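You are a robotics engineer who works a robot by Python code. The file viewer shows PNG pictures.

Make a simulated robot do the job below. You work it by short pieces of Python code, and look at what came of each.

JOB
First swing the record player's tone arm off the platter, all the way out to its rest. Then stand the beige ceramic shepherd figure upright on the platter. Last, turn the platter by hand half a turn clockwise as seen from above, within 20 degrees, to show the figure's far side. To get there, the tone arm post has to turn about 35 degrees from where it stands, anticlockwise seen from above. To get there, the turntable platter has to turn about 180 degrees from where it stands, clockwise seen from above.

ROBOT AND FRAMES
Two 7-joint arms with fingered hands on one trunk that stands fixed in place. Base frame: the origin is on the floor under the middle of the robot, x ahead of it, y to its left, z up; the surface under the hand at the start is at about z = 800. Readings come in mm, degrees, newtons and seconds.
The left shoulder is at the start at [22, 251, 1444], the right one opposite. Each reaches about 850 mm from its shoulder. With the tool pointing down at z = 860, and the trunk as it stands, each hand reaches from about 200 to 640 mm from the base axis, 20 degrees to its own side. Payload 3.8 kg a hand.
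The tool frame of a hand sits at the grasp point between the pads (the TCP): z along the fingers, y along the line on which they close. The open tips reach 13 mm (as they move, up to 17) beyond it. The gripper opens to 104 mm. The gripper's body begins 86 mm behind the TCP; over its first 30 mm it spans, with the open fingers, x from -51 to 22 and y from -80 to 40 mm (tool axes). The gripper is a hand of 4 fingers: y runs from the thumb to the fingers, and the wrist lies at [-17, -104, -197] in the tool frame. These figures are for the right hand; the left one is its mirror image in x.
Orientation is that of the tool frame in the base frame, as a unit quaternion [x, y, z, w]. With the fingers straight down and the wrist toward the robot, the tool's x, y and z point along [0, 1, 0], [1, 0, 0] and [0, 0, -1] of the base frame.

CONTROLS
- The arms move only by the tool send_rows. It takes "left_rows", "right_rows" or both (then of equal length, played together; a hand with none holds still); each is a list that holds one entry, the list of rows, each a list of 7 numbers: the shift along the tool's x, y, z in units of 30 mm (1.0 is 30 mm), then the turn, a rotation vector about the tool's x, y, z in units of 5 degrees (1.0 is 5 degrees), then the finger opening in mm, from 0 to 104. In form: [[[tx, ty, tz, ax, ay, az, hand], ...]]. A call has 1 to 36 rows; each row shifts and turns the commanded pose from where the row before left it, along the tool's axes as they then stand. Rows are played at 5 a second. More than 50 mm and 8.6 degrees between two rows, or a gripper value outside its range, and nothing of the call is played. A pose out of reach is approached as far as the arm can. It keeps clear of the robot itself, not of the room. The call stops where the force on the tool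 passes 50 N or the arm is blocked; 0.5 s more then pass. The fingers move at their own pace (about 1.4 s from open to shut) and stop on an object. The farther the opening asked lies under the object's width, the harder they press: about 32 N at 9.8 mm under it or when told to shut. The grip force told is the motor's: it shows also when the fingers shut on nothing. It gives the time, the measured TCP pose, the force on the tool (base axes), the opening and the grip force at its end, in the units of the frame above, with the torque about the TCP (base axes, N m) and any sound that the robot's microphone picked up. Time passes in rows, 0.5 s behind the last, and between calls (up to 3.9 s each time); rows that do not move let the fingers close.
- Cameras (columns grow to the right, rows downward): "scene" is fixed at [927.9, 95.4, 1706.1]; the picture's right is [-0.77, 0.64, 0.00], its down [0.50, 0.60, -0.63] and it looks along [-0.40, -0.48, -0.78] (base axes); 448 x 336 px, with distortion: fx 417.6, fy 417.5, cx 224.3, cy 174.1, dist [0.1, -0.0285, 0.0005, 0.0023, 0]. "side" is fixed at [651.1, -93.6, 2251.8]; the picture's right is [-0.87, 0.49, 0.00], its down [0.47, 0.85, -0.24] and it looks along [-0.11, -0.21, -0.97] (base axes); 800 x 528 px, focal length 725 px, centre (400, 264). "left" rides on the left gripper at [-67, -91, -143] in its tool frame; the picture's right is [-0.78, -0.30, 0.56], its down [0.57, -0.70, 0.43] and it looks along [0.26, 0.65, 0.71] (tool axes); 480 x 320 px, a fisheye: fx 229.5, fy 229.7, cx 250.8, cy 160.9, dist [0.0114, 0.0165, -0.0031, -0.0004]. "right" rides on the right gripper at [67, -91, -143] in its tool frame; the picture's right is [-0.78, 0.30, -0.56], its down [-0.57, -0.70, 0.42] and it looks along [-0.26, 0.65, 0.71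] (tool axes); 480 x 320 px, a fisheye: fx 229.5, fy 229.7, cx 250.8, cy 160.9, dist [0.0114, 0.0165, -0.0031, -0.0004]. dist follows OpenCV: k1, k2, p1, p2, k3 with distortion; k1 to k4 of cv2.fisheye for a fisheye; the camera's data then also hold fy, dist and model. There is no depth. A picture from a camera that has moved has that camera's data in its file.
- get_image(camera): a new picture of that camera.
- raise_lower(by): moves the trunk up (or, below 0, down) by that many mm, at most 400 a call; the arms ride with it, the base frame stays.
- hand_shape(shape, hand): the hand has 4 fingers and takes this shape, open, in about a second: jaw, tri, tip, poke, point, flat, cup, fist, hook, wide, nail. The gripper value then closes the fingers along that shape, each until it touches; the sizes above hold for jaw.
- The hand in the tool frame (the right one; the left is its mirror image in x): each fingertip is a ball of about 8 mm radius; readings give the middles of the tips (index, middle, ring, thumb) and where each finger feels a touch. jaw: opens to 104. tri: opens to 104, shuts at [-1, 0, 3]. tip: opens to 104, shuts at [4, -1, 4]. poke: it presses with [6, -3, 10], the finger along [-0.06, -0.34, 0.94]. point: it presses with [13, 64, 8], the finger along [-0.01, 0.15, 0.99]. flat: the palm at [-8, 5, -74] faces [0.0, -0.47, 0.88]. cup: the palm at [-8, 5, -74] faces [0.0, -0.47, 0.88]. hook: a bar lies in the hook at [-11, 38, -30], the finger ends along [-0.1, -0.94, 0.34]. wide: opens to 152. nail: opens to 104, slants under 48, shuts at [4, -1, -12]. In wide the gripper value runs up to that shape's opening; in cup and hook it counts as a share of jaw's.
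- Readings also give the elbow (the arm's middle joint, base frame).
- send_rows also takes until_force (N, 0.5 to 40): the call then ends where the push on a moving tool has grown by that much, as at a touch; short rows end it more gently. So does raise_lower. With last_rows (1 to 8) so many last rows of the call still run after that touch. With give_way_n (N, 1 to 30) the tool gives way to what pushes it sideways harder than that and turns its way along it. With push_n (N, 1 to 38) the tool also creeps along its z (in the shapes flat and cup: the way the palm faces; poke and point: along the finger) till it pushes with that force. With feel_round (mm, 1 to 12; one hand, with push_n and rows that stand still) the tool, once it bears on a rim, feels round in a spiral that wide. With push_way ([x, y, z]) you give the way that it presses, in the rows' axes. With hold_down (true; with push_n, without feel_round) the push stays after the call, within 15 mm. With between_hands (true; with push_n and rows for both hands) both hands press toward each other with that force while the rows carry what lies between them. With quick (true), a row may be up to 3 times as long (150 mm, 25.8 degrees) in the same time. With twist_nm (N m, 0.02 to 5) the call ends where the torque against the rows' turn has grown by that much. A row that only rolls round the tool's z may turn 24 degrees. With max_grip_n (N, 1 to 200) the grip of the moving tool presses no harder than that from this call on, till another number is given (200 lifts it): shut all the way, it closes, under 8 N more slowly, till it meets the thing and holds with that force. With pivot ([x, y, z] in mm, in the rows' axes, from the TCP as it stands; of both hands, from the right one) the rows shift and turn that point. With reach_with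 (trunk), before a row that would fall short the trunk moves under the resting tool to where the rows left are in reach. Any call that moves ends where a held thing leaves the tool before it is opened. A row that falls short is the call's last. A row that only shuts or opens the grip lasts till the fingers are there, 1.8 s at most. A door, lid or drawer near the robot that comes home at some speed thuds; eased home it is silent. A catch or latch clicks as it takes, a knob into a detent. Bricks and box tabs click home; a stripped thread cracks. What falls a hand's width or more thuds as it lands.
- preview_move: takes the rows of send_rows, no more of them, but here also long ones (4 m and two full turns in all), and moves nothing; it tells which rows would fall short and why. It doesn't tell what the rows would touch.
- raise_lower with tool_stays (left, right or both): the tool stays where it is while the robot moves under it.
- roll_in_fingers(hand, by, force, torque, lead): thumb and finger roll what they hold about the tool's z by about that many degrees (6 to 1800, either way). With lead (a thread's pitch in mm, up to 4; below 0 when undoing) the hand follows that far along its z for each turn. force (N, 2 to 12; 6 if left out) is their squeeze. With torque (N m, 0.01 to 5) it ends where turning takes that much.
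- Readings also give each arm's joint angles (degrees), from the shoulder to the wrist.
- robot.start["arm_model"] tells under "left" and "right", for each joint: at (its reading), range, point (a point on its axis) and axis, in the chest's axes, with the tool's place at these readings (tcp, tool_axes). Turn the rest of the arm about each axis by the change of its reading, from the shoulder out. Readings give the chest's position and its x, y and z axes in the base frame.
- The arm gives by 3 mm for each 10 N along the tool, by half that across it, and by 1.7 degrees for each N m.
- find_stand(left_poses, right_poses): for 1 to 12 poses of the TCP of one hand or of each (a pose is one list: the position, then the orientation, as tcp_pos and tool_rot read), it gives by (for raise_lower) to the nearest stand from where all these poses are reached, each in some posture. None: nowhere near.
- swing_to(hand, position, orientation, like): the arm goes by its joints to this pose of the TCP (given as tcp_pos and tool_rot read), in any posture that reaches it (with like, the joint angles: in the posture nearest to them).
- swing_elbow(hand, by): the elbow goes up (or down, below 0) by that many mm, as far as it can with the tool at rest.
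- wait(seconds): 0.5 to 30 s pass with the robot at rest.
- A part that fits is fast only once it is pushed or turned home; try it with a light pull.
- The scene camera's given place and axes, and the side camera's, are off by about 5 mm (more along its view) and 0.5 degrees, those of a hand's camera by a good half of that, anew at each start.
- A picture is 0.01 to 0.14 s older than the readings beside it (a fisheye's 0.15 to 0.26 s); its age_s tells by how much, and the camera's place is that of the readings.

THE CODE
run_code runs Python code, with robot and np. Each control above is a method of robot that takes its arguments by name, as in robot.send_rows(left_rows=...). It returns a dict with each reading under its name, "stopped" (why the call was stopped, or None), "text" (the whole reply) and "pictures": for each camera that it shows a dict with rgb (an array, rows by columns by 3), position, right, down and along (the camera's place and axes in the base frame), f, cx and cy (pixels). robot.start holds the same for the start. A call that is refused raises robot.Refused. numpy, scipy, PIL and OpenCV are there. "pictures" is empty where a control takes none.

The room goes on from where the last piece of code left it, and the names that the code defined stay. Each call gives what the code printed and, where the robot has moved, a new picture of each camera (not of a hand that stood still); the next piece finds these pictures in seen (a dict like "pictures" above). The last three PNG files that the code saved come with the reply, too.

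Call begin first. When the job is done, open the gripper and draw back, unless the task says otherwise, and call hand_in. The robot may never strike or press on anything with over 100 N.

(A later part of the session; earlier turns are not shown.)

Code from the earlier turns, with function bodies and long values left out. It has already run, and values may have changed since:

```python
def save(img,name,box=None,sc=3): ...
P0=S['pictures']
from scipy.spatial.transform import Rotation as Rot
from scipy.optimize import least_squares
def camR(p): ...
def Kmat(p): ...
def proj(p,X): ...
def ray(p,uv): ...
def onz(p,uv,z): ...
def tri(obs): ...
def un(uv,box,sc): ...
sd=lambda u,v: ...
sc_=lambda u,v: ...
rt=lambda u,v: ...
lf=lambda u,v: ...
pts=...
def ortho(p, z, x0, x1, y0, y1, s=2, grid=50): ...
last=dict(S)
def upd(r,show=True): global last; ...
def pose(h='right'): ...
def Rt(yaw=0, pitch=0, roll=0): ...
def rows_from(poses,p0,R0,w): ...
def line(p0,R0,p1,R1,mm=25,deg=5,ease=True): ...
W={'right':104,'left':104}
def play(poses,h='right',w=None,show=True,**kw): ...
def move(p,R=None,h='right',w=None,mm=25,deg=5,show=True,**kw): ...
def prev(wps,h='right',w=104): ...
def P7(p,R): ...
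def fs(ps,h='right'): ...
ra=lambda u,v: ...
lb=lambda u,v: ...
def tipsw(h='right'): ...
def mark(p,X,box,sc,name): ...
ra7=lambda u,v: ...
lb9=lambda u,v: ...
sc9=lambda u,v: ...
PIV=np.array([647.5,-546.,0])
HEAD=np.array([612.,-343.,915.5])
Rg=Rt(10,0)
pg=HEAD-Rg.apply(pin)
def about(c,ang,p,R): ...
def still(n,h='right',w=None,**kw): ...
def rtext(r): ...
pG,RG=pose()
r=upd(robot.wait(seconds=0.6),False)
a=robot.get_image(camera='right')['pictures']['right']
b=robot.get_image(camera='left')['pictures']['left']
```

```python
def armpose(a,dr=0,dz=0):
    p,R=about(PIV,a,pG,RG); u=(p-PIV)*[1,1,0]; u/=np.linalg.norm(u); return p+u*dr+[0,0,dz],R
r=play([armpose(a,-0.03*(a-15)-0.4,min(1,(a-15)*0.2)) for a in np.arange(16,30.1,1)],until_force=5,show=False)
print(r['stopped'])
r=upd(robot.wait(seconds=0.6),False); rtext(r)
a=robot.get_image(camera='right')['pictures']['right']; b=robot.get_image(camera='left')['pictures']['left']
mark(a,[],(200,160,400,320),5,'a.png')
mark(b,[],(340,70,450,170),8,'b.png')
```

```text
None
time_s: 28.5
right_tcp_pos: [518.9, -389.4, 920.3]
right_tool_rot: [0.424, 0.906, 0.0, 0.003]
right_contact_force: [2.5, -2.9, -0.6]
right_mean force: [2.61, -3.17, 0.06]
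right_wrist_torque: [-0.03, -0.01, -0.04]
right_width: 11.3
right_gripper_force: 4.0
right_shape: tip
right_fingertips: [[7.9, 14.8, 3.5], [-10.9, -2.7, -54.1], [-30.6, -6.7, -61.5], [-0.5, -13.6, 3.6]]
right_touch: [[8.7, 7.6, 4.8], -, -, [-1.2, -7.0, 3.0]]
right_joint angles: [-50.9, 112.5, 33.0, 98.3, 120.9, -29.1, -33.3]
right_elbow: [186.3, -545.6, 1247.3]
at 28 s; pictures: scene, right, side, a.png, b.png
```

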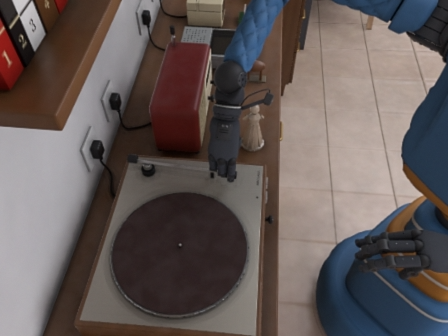

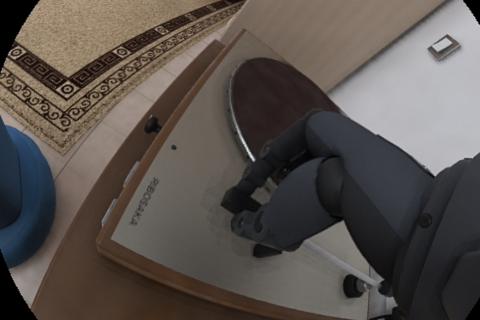

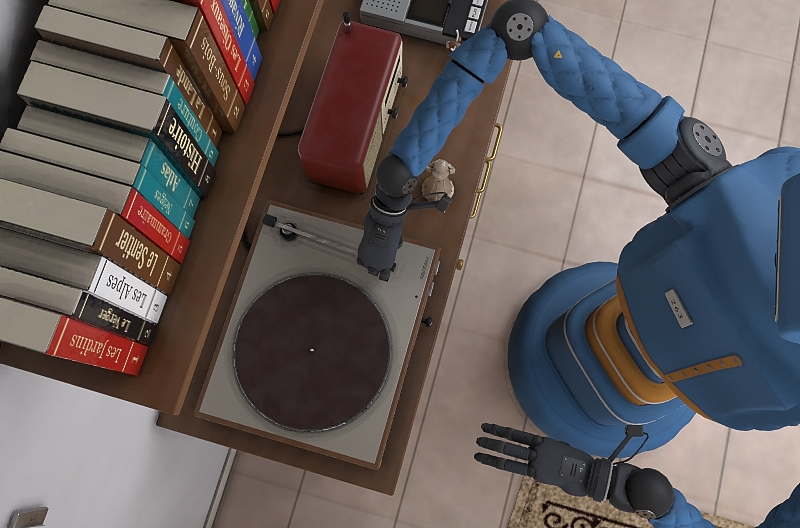

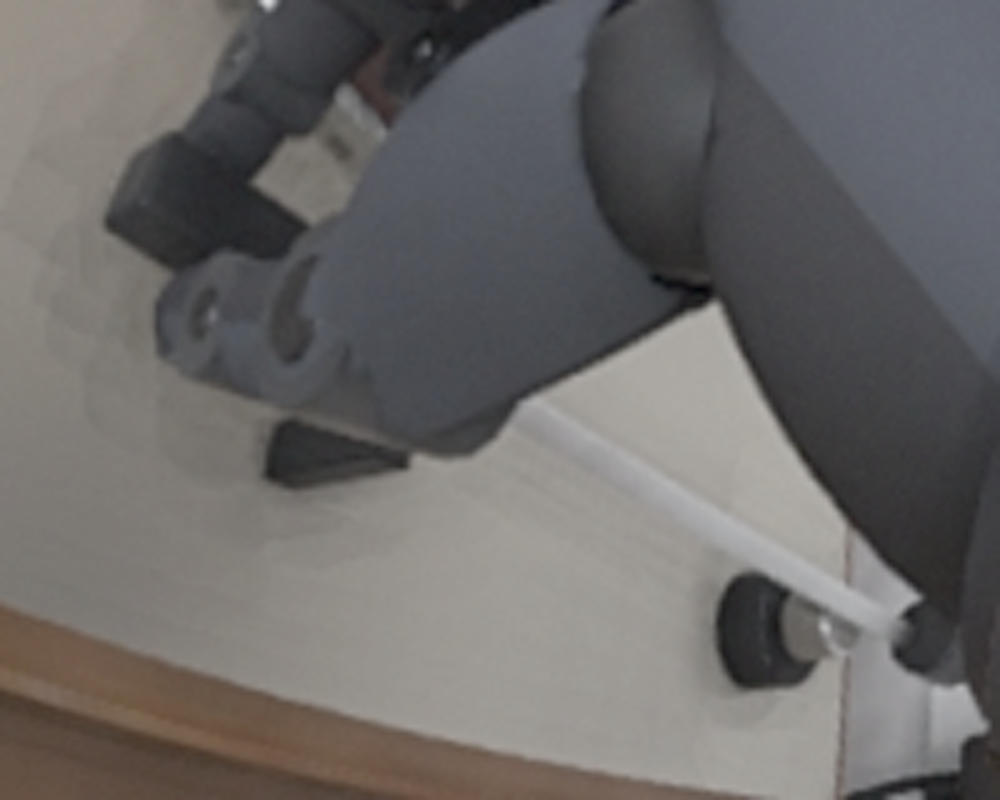

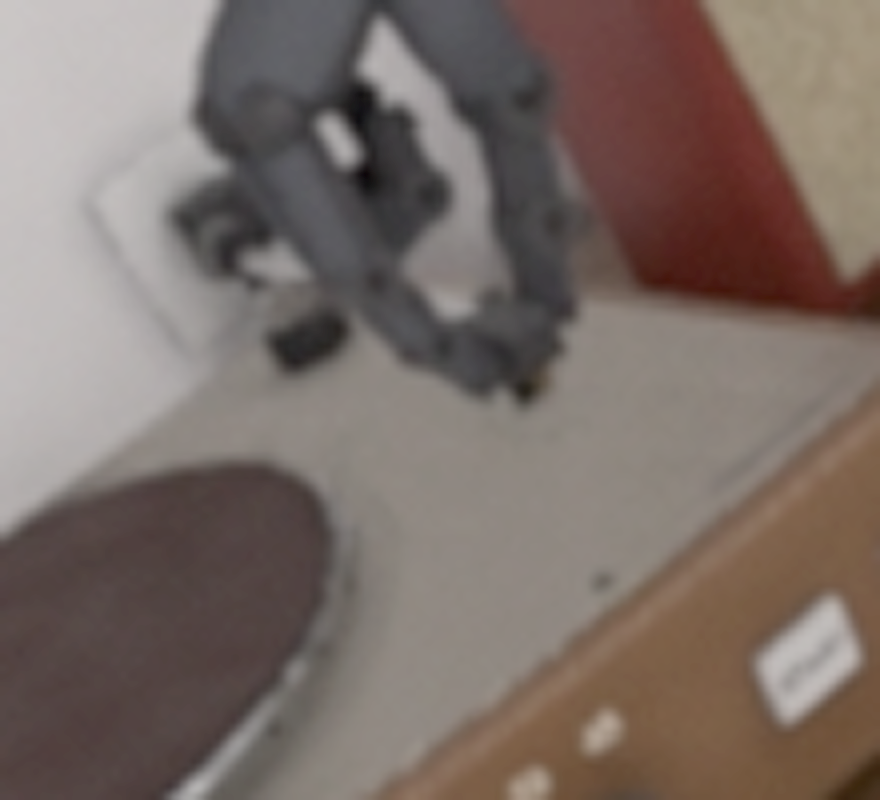

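```python
def armang():
    p,R=pose(); c=p+R.apply([4,0,3.5]); v=c-PIV; return np.degrees(np.arctan2(v[1],v[0])),np.hypot(v[0],v[1]),c[2]
def armF():
    F=np.array(last['right_mean force']); a=np.radians(armang()[0]); return np.array([F@[np.cos(a),np.sin(a),0],F@[-np.sin(a),np.cos(a),0],F[2]])
def armstep(da,dr=0,dz=0,n=2,**kw):
    p,R=pose(); ps=[]
    for t in np.arange(1,n+1)/n:
        q,Q=about(PIV,da*t,p,R); u=(q-PIV)*[1,1,0]; u/=np.linalg.norm(u); ps.append((q+u*dr*t+[0,0,dz*t],Q))
    r=play(ps,show=False,**kw); s=r['stopped']; snd=[l for l in r['text'].split('\n') if 'sound' in l or 'heard' in l]
    upd(robot.wait(seconds=0.6),False); print(s,snd,np.round(armang(),2).tolist(),'F r,t,z',armF(),last['right_width']); return r
print(armang(),armF())
armstep(0,-1.2)
for i in range(8):
    r=armstep(1.0,-0.1,0,until_force=4)
    if r['stopped'] or armF()[1]<-1.5 or armang()[0]>136.5: break
a=robot.get_image(camera='right')['pictures']['right']; b=robot.get_image(camera='left')['pictures']['left']
mark(a,[],(200,160,400,320),5,'a.png')
mark(b,[],(340,70,450,170),8,'b.png')
```

```text
(np.float64(129.3990290086045), np.float64(206.61729895760436), np.float64(916.7783324555451)) [-4.1 -0.   0.1]
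None [] [129.32, 205.09, 916.68] F r,t,z [-2.3  0.4  0.3] 11.3
None [] [130.47, 205.37, 916.69] F r,t,z [-1.8  0.4  0.5] 11.3
None [] [131.41, 204.51, 915.9] F r,t,z [-1.2 -0.  -0.1] 11.3
None [] [132.16, 206.2, 916.51] F r,t,z [-3.3  0.2  0.1] 11.3
None [] [133.35, 205.96, 916.8] F r,t,z [-3.4  0.3  0.3] 11.3
None [] [134.26, 205.61, 915.7] F r,t,z [-3.3 -1.8  0.1] 10.8
at 36 s; pictures: scene, right, side, a.png, b.png
```

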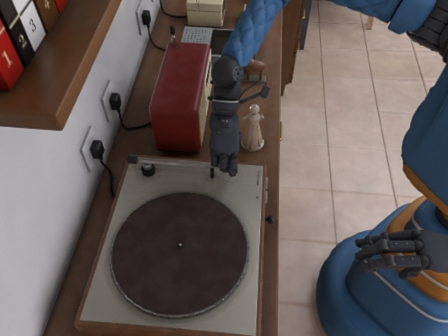

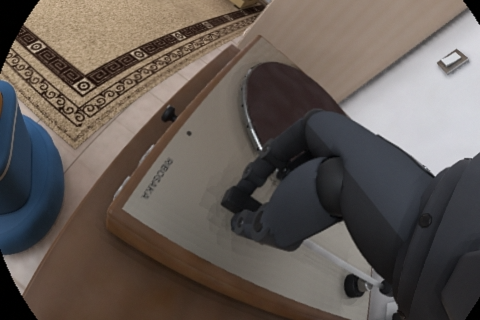

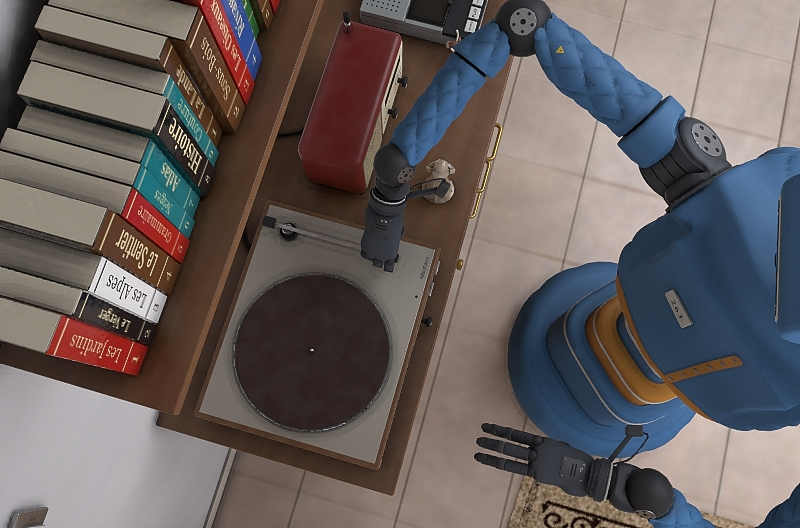

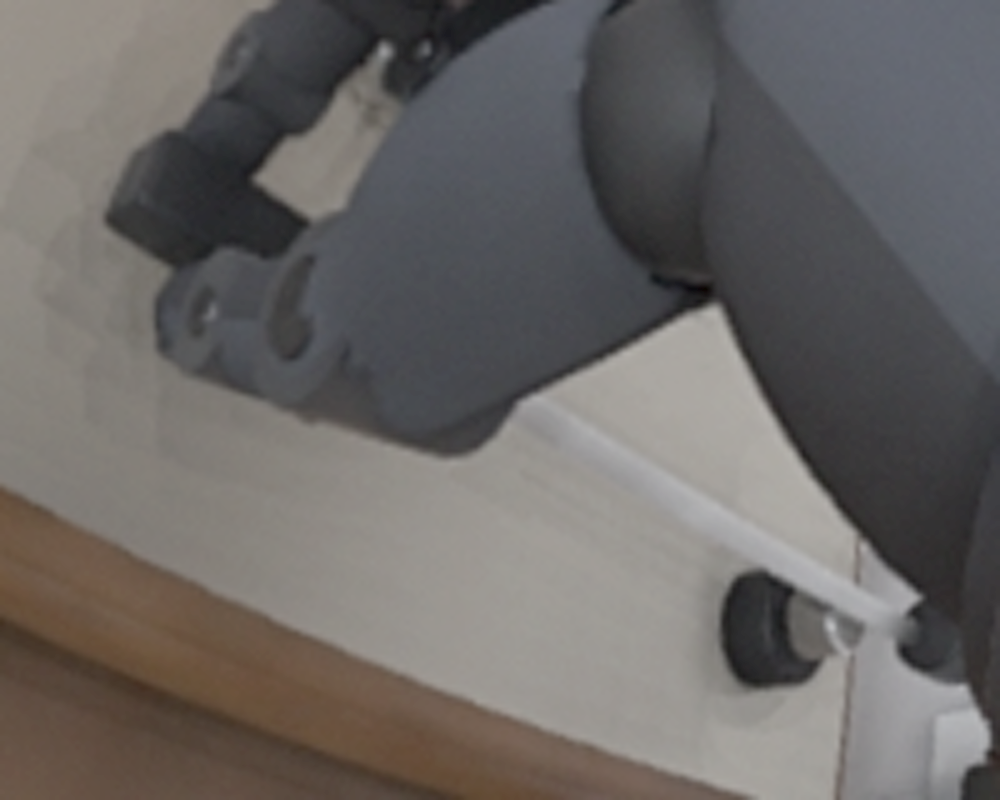

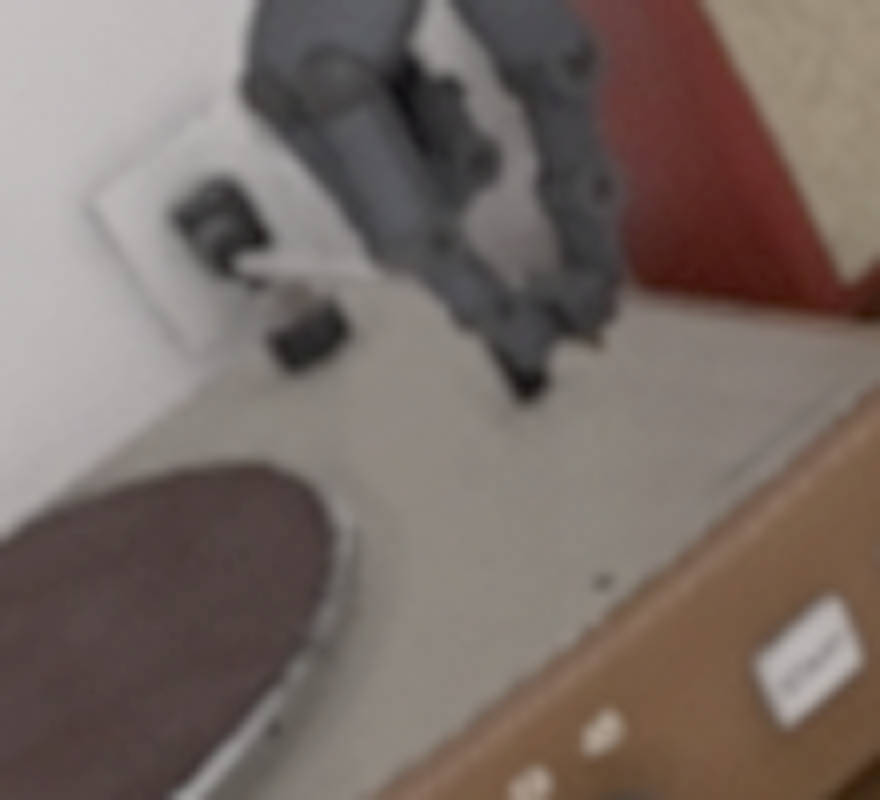

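```python
armstep(0,-1.3)
armstep(0.35,0,until_force=4)
```

```text
None [] [134.36, 205.4, 916.1] F r,t,z [-2.8 -2.2 -0.4] 10.7
None [] [134.49, 204.69, 917.0] F r,t,z [-0.8 -2.6 -0. ] 10.7
at 39 s; pictures: scene, side
```

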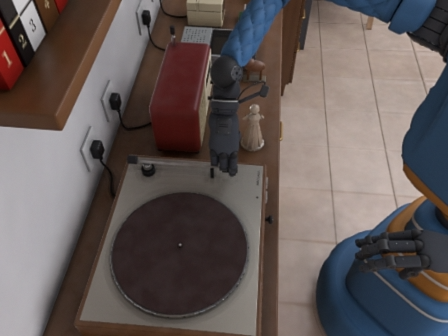

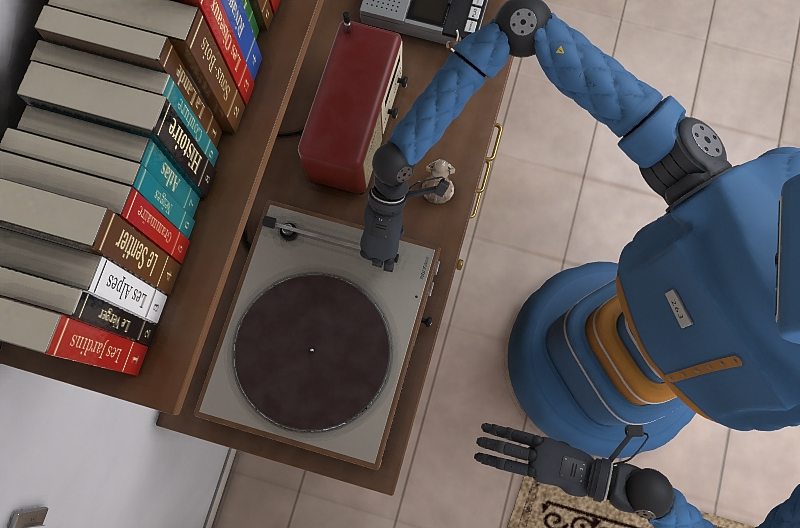

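```python
armstep(-0.25,0,-1.8)
r=upd(still(2,w=20)); r=upd(still(2,w=36),False)
p,R=pose()
r=move(p+[0,0,60],R,mm=6,until_force=4)
a=robot.get_image(camera='right')['pictures']['right']; b=robot.get_image(camera='left')['pictures']['left']
mark(a,[],(160,160,400,320),4,'a.png')
mark(b,[],(340,70,450,170),8,'b.png')
```

```text
None [] [134.63, 206.3, 914.79] F r,t,z [ 0.4 -2.5  0.8] 10.7
stopped: None
right pos [506.2, -403.9, 917.8] rot [0.38, 0.925, 0.003, 0.0] F [0.6, 0.0, 0.3] T [0.0, 0.0, 0.04] w 18.4 g 0.1 elbow [174.6, -550.5, 1233.6] q [-53.6, 108.8, 37.3, 96.1, 125.8, -35.0, -45.3]
stopped: None
right pos [505.6, -404.0, 978.3] rot [0.38, 0.925, 0.002, 0.001] F [0.5, -0.1, 1.1] T [0.03, 0.01, -0.02] w 35.5 g 0.1 elbow [156.4, -555.3, 1246.0] q [-43.5, 107.0, 37.0, 98.0, 122.7, -43.5, -39.2]
at 45 s; pictures: scene, right, side, a.png, b.png
```

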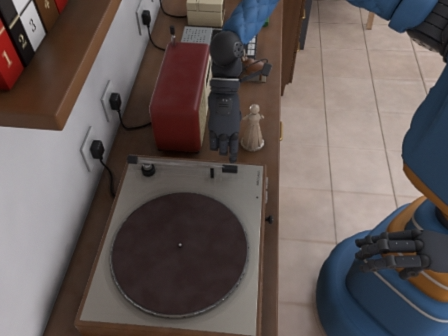

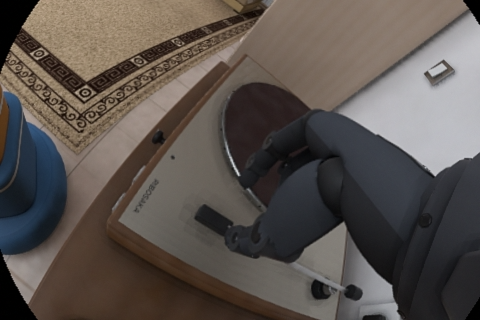

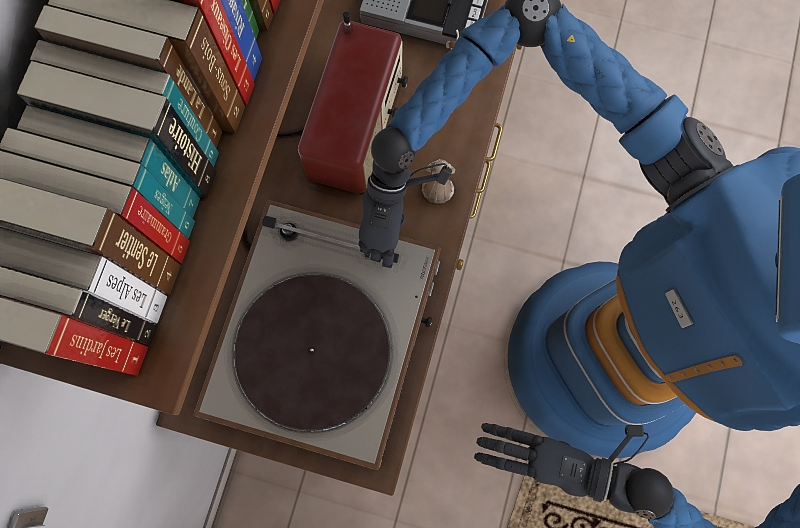

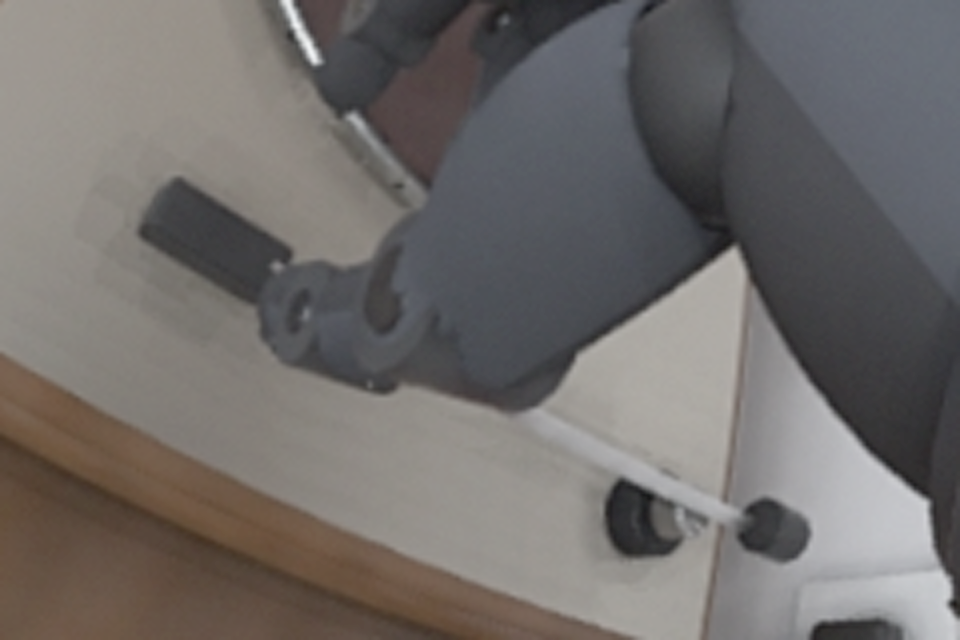

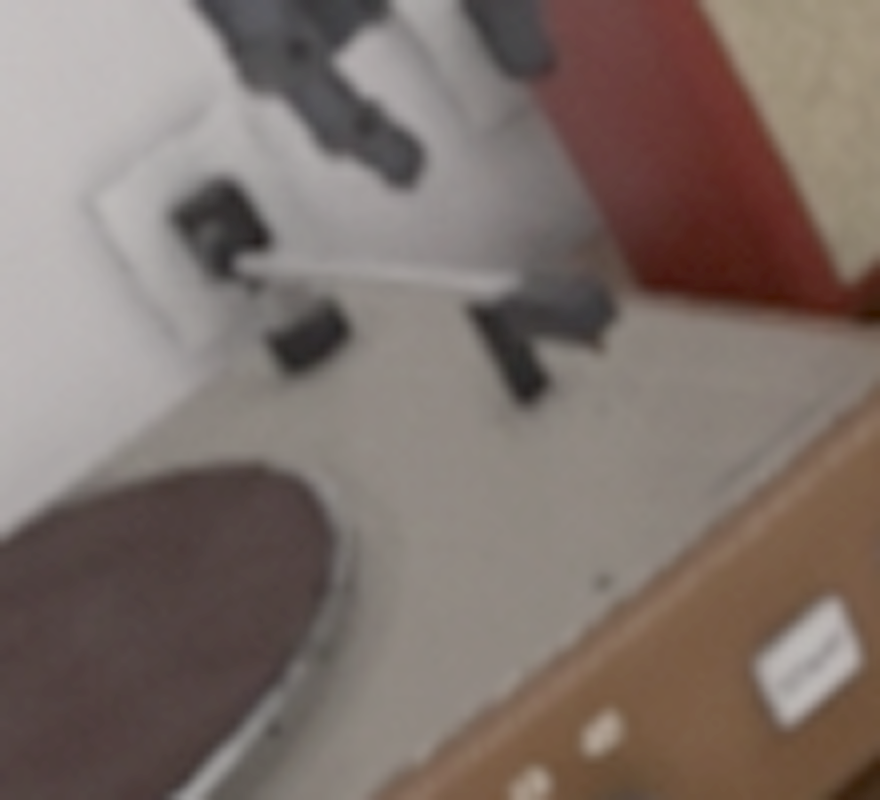

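```python
p,R=pose()
wp=[(np.array([480,-410,1040.]),Rt(30,0)),(np.array([380,-500,1040.]),Rt(-10,0)),(np.array([300,-560,1020.]),Rt(-30,0))]
prev(wp,w=36)
views=[]
for q,Q in wp:
    r=move(q,Q,mm=20,deg=5)
    if r['stopped']: break
    views.append(robot.get_image(camera='right')['pictures']['right'])
FIG=np.array([331.5,-501.3,0])
for v,n in zip(views[1:],'ab'):
    c=proj(v,[FIG+[0,0,880]])[0].astype(int); print(c)
    box=(max(0,c[0]-70),max(0,c[1]-70),min(480,c[0]+70),min(320,c[1]+70)); print(box)
    mark(v,[FIG+[0,0,z] for z in (800,850,900,942)],box,7,n+'.png')
```

```text
every row is in reach
right fingertips at the last pose, as now bent (base frame): [[326.0, -564.0, 1016.0], [291.0, -566.0, 1066.0], [279.0, -581.0, 1075.0], [276.0, -545.0, 1017.0]]
stopped: None
right pos [481.0, -407.5, 1039.5] rot [0.503, 0.864, 0.002, 0.001] F [-0.4, -0.2, -0.1] T [-0.05, -0.01, -0.03] w 35.5 g 0.0 elbow [110.3, -567.6, 1235.6] q [-23.8, 98.8, 31.9, 109.5, 102.0, -52.4, -7.1]
stopped: None
right pos [380.4, -502.0, 1040.9] rot [0.766, 0.642, 0.002, 0.001] F [-1.0, 0.1, 0.0] T [-0.01, 0.01, 0.0] w 35.6 g 0.1 elbow [23.6, -546.7, 1077.1] q [-18.4, 64.3, 51.9, 127.0, 67.7, -90.0, 23.7]
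stopped: None
right pos [299.9, -560.7, 1021.7] rot [0.864, 0.503, -0.002, 0.0] F [0.2, 0.9, -0.4] T [-0.01, 0.01, -0.01] w 35.6 g 0.0 elbow [-23.4, -515.7, 1022.0] q [-23.8, 49.7, 66.0, 131.8, 57.6, -100.5, 25.2]
[174 270]
(np.int64(104), np.int64(200), np.int64(244), 320)
[142 205]
(np.int64(72), np.int64(135), np.int64(212), np.int64(275))
at 50 s; pictures: scene, right, side, a.png, b.png
```

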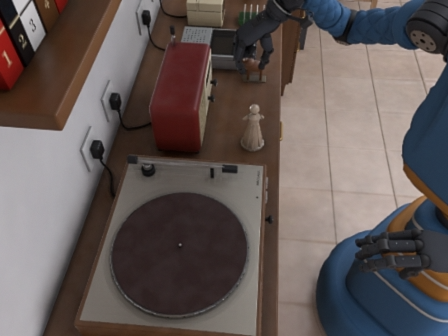

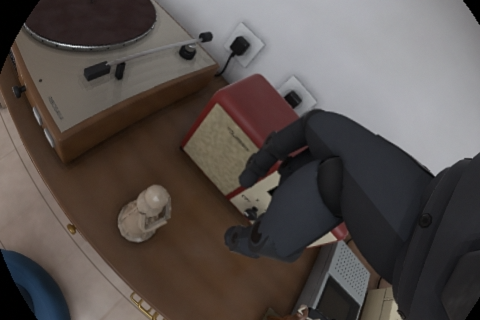

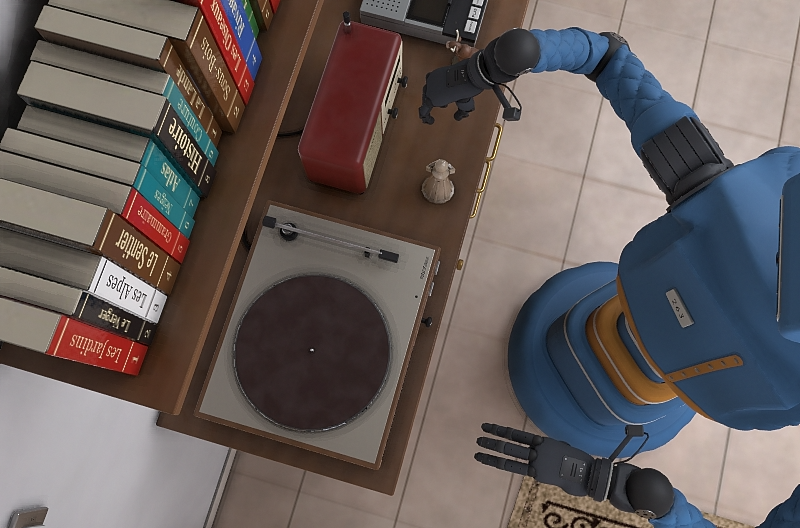

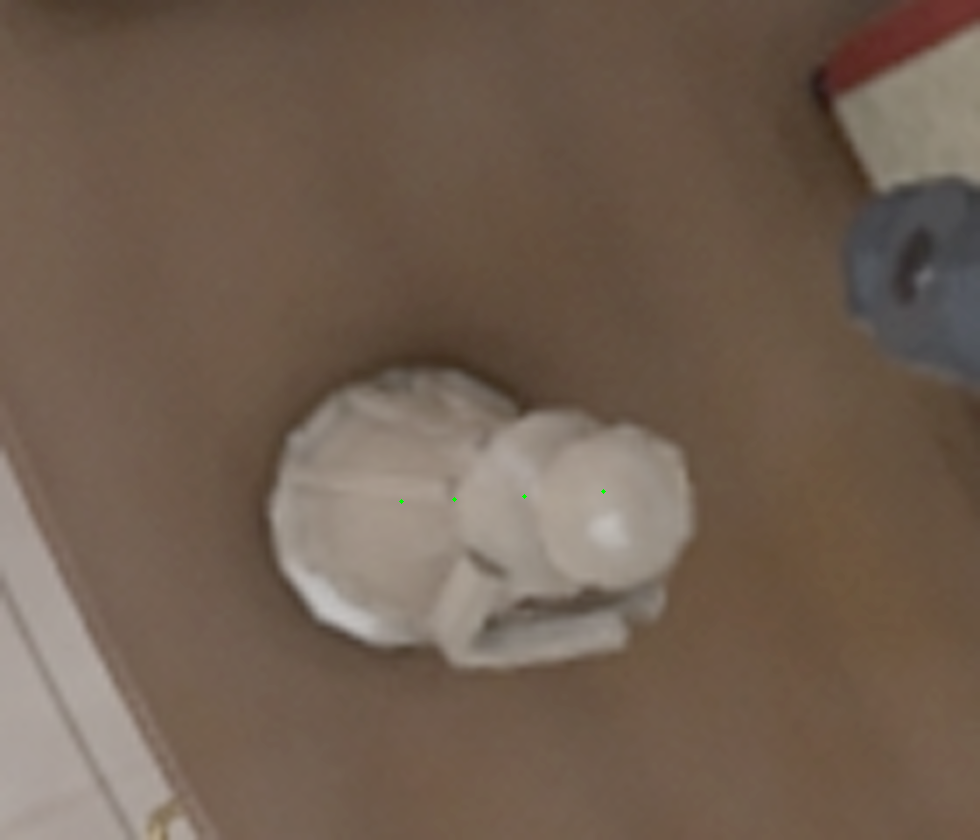

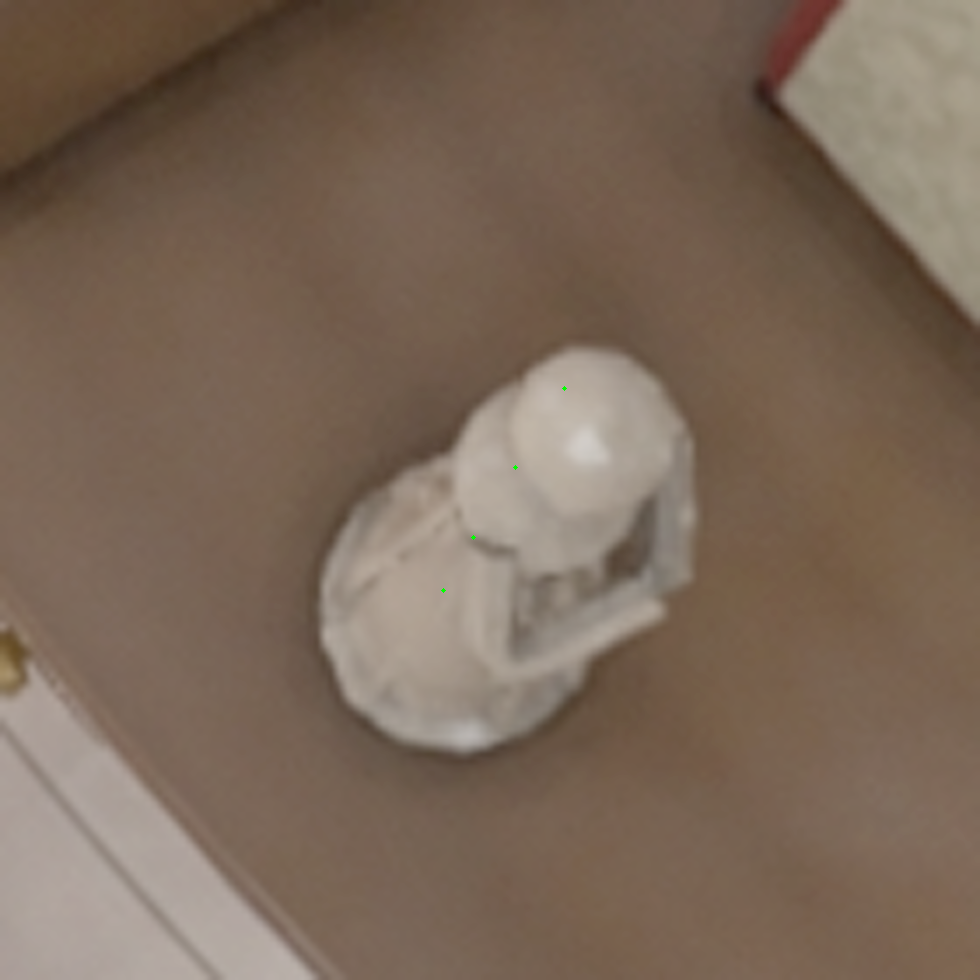

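```python
v1=lambda u,v:(views[1],un((u,v),(104,200),7))
v2=lambda u,v:(views[2],un((u,v),(72,135),7))
sdf=lambda u,v:(P0['side'],un((u,v),(400,140),10))
scf=lambda u,v:(P0['scene'],un((u,v),(215,90),10))
for k,o in {'head':[v1(614,507),v2(595,430),sdf(415,258),scf(398,188)],'head_h':[v1(614,507),v2(595,430)],
 'base':[v1(410,506),v2(460,606),sdf(380,490),scf(375,525)],'base_h':[v1(410,506),v2(460,606)],
 'chest':[v1(548,503),v2(545,475),sdf(405,325),scf(395,272)],
 'elbowR':[v1(455,650),v2(500,668),sdf(525,325),scf(478,275)],
 'elbowL':[v2(685,445),sdf(275,285),scf(290,285)],
 'handR':[v1(620,630),v2(660,608)],
 'cornerFR':[(views[2],(62,130)),sd(765,361),sc_(812,545)]}.items():
    print(k,*tri(o))
c=robot.get_image(camera='right')['pictures']['right']
mark(c,[FIG+[0,0,z] for z in (800,850,900,942)],(72,135,212,275),7,'a.png')
print(c['position'],views[2]['position'])
# scene profile of the figure
s=robot.get_image(camera='scene')['pictures']['scene']
mark(s,[FIG+[0,0,z] for z in range(800,961,20)],(225,95,285,160),14,'b.png')
```

```text
head [ 329.3 -506.9  932.9] [-0.1  1.1 -1.1 -0.7  0.2 -1.1 -2.1  0.4]
head_h [ 331.8 -510.1  923.3] [ 0.1 -0.  -0.1  0. ]
base [ 329.2 -504.1  801.6] [ 0.1  1.2 -0.7 -1.   0.9 -0.3 -1.6  0.6]
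base_h [ 332.9 -508.4  777.5] [-0.1  0.   0.1 -0. ]
chest [ 330.2 -504.7  903.7] [-0.2  0.7 -0.9 -0.6  0.5 -1.3 -2.1  0.5]
elbowR [ 301.1 -500.7  883.4] [-0.1  0.2 -1.  -0.8  1.5 -2.6 -2.2  1.7]
elbowL [ 343.1 -532.9  885.9] [-1.8 -0.2  0.4 -2.7 -2.1  0.6]
handR [ 313.9 -532.3  878.4] [ 0. -0. -0.  0.]
cornerFR [ 416.5 -376.9  879.8] [-1.9  0.6 -0.5 -0.8 -2.8 -0.3]
[ 251.7 -458.5 1164.9] [ 251.7 -458.5 1164.9]
at 50 s; pictures: a.png, b.png
```

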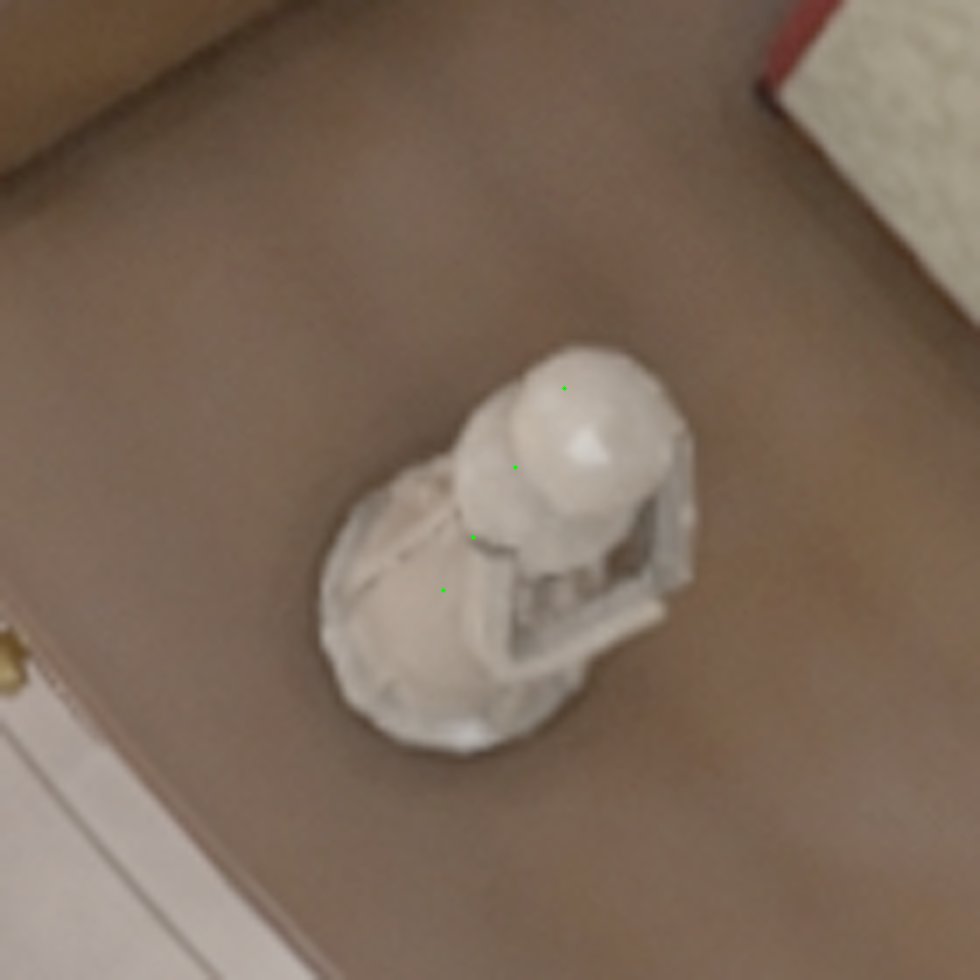

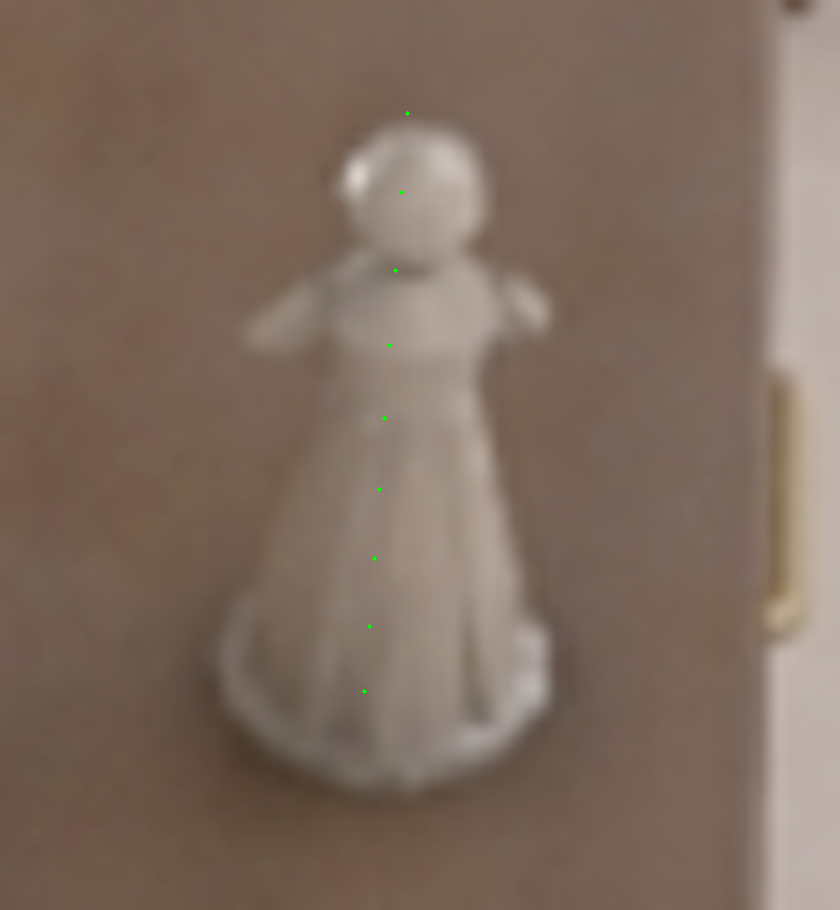

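```python
r=upd(robot.hand_shape(shape='tri',hand='right'),False)
for w in (20,28,60):
    r=upd(still(5,w=w),False); print(w,last['right_width'],last['right_fingertips'])
FIG=np.array([329.5,-505.5,0])
Rf=Rt(-30,0)
prev([(FIG+[0,0,990],Rf),(FIG+[0,0,925],Rf),(FIG+[0,0,1060],Rf),((480,-420,1060),Rt(-20,0)),((657,-309,1060),Rt(-15,0)),((657,-309,1010),Rt(-15,0))],w=60)
r=move(FIG+[0,0,990],Rf,mm=12)
robot.wait(seconds=0.5)
c3=robot.get_image(camera='right')['pictures']['right']
s3=robot.get_image(camera='scene')['pictures']['scene']
mark(c3,np.r_[[FIG+[0,0,z] for z in (802,904,933)],tipsw()],(150,140,290,290),7,'a.png')
mark(s3,np.r_[[FIG+[0,0,z] for z in (802,904,933)],tipsw()],(220,60,290,160),10,'b.png')
```

```text
20 19.6 [[8.1, 18.5, 4.3], [-10.8, 18.1, 3.8], [-30.0, -7.0, -53.9], [-0.1, -18.1, 2.7]]
28 27.0 [[8.2, 22.1, 4.1], [-11.3, 21.8, 3.5], [-30.0, -7.0, -53.9], [-0.1, -23.1, 3.2]]
60 59.4 [[10.2, 36.6, 4.0], [-11.5, 36.2, 3.6], [-30.0, -7.0, -53.9], [-0.1, -39.7, 3.5]]
every row is in reach
right fingertips at the last pose, as now bent (base frame): [[695.0, -310.0, 1004.0], [690.0, -330.0, 1004.0], [643.0, -337.0, 1062.0], [619.0, -300.0, 1005.0]]
stopped: None
right pos [328.5, -505.8, 988.2] rot [0.866, 0.499, -0.004, 0.0] F [0.9, -0.5, 0.2] T [-0.01, 0.0, 0.01] w 59.4 g 0.1 elbow [-16.6, -516.4, 1024.4] q [-23.5, 51.4, 52.0, 138.5, 50.1, -97.5, 38.3]
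at 59 s; pictures: scene, right, side, a.png, b.png
```

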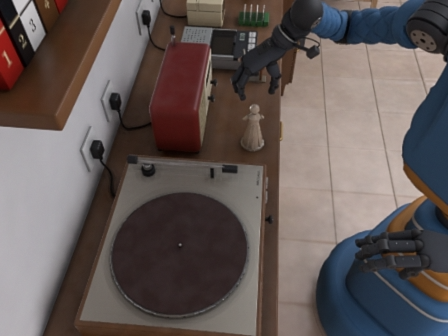

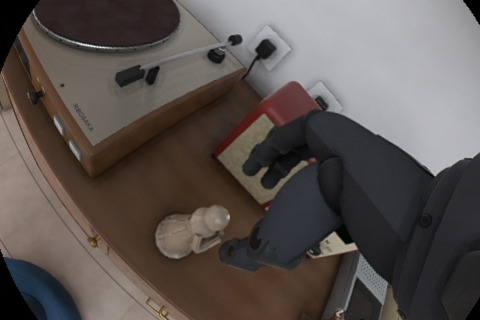

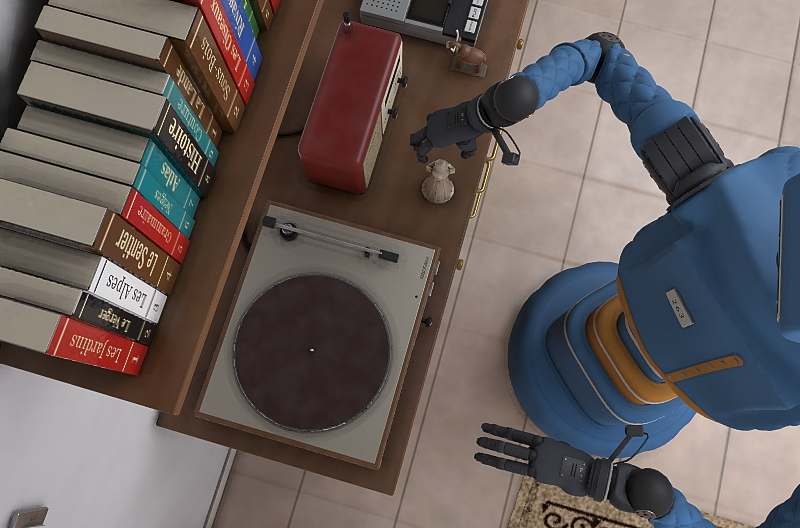

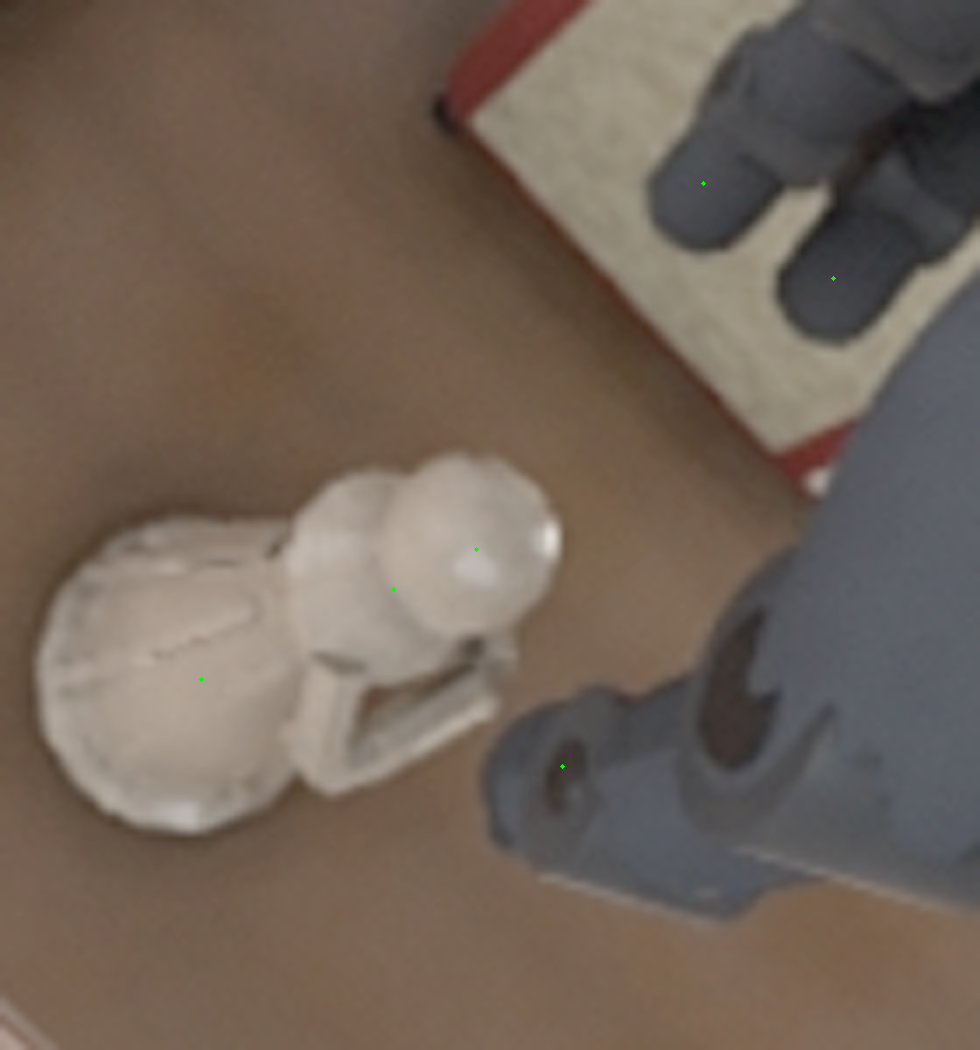

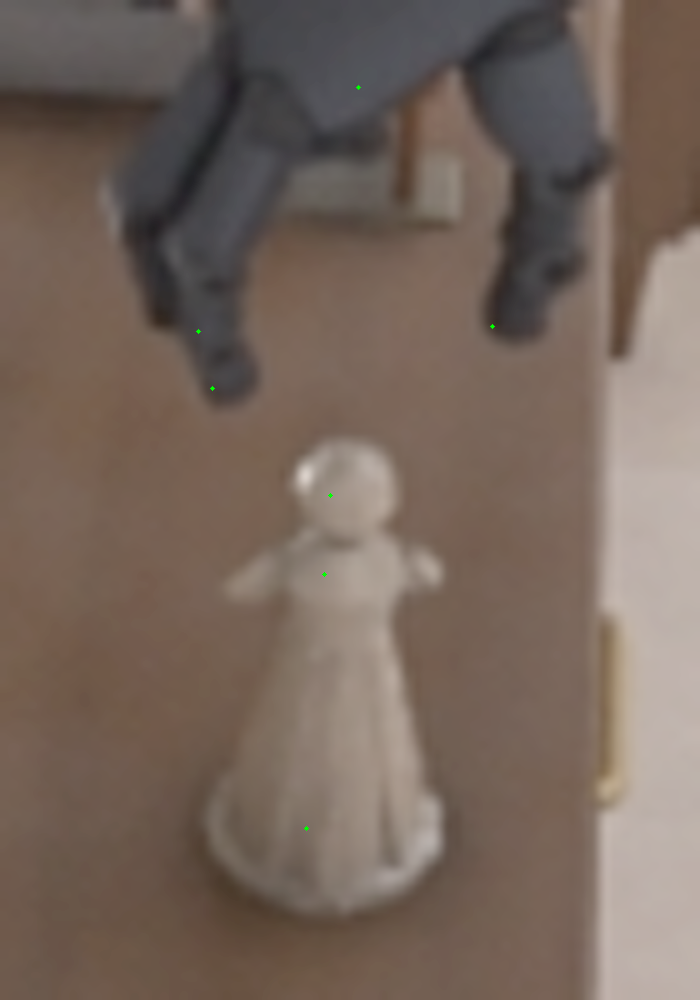

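```python
c3o=lambda u,v:(c3,un((u,v),(150,140),7))
s3o=lambda u,v:(s3,un((u,v),(220,60),10))
T3=tipsw()
def camname(p):
    if p.get('model')=='radial': return 'scene'
    if p.get('model')!='fisheye': return 'side'
    return 'right' if p['right'][2]>0 else 'left'
free={'spindle':pts['spindle'][:2]+[ra(529,420),lb(389,391),lf(380,97)],
 'dot':pts['dot']+[ra(204,997),lb(741,326),(views[2],(40.5,80)),(c3,(62.5,85))],
 'tubeend':pts['tubeend']+[ra(578,677),lb(531,279)],
 'FR':pts['cornerFR'],'FL':pts['cornerFL']+[ra(36,118)],'BL':pts['cornerBL'],
 'head':[v1(614,507),v2(595,430),sdf(415,258),s3o(348,487),c3o(470,543)],
 'base':[v1(410,506),v2(460,606),sdf(380,490),s3o(325,820),c3o(187,674)],
 'radiofoot':[v1(820,85),v2(765,92),c3o(443,110)]}
known=[(T3[0],c3o(703,197)),(T3[1],c3o(832,289)),(T3[0],s3o(230,378)),(T3[3],s3o(516,316)),
 (np.array([601.4,-339.,998.4]),ra7(548,168)),(np.array([601.4,-339.,998.4]),lb9(225,295))]
cams=['scene','side','right','left']
def corr(p,x):
    q=dict(p); Rm=Rot.from_rotvec(np.radians(x[3:])).as_matrix()@camR(p)
    q['position']=p['position']+camR(p).T@x[:3]; q['right'],q['down'],q['along']=Rm; return q
names=list(free)
def res(x):
    C={c:x[6*i:6*i+6] for i,c in enumerate(cams)}; out=[]
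    for c in cams:
        s=1 if c in('scene','side') else .55
        out+=list(C[c][:3]/(4*s))+list(C[c][3:]/(.4*s))
    for i,n in enumerate(names):
        X=x[24+3*i:27+3*i]
        for p,uv in free[n]: out+=list((proj(corr(p,C[camname(p)]),X)[0]-uv)/0.5)
    for X,(p,uv) in known: out+=list((proj(corr(p,C[camname(p)]),X)[0]-uv)/0.8)
    return np.array(out)
x0=np.r_[np.zeros(24),np.concatenate([tri(free[n])[0] for n in names])]
sol=least_squares(res,x0,loss='soft_l1')
CC={c:sol.x[6*i:6*i+6] for i,c in enumerate(cams)}
for c in cams: print(c,np.round(CC[c],2).tolist())
for i,n in enumerate(names): print(n,sol.x[24+3*i:27+3*i])
print(sol.fun[24:])
def fix(p): return corr(p,CC[camname(p)])
```

```text
scene [-0.41, -2.69, 14.3, 0.16, 0.18, 0.07]
side [-0.24, -0.81, -1.44, 0.05, -0.04, 0.07]
right [-0.18, -2.08, -2.43, 0.08, 0.03, 0.17]
left [-1.27, 0.04, 0.65, 0.04, 0.08, 0.06]
spindle [ 715.1 -314.   903.7]
dot [ 493.3 -311.   881.7]
tubeend [ 615.  -360.1  920.1]
FR [ 416.3 -374.4  880.3]
FL [709.7 -78.  882.4]
BL [ 951.  -315.7  883.5]
head [ 330.6 -506.1  931.4]
base [ 330.5 -503.2  801.1]
radiofoot [ 485.6 -584.7  781.2]
[ 1.   0.1 -0.  -0.1  0.2  0.4 -0.2  1.1 -0.3 -2.8  0.4  0.8  0.3  0.3  0.5  0.6  0.4 -0.1 -0.4 -0.3 -4.6 -0.4  0.8  0.9 -0.1 -1.2  0.1 -1.2  0.2  0.2 -0.4
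 -0.7  0.1  1.3 -0.2 -0.1 -0.1 -0.1 -0.4 -0.1 -0.4  0.1  0.3  0.5  0.3 -0.3 -0.9 -0.3 -0.3  0.2  0.2 -0.1 -0.2  0.1  0.2 -0.2 -0.6  0.  -1.9 -1.  -1.1 -0.6
 -0.8  0.6  2.2  2.2  0.7  0.3 -0.8 -3.   0.6  0.5  0.3  1.9  1.7  0.8 -0.6 -2.9  0.1 -0.2  0.7  3.2  0.4 -0.1  0.2  0.2  0.  -0.2 -0.2 -0.4 -1.2 -1.8  0.2
  0.4]
at 59 s; pictures: none, as the robot has not moved
```

```python
HD=np.array([330.5,-505.5,931.5])
pf=HD-Rf.apply([-1.2,1.1,0]); pf[2]=927
print(pf)
r=move([pf[0],pf[1],975],Rf,w=52,mm=6)
r=move(pf,Rf,w=52,mm=5,until_force=2.5)
robot.wait(seconds=0.5)
print(tipsw())
c4=fix(robot.get_image(camera='right')['pictures']['right'])
s4=fix(robot.get_image(camera='scene')['pictures']['scene'])
mark(c4,np.r_[[HD],tipsw()],(150,140,290,290),7,'a.png')
mark(s4,np.r_[[HD],tipsw()],(220,60,290,160),10,'b.png')
```

```text
[ 330.1 -503.9  927. ]
stopped: None
right pos [330.3, -504.0, 973.8] rot [0.867, 0.499, 0.002, 0.001] F [-0.2, -0.3, -0.1] T [-0.01, 0.02, -0.03] w 50.9 g 0.2 elbow [-20.7, -509.0, 1015.3] q [-24.3, 49.4, 50.3, 138.5, 47.8, -94.9, 37.7]
stopped: None
right pos [329.7, -504.1, 929.2] rot [0.867, 0.499, 0.002, 0.001] F [-0.3, -0.7, -0.2] T [0.02, 0.0, 0.02] w 51.1 g 0.0 elbow [-41.7, -490.4, 1004.0] q [-27.0, 44.6, 44.7, 137.0, 40.9, -87.8, 35.9]
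[[ 362.7 -511.8  925.2]
 [ 352.6 -531.   925.9]
 [ 308.3 -526.5  983. ]
 [ 299.2 -485.7  926.3]]
at 63 s; pictures: scene, right, side, a.png, b.png
```

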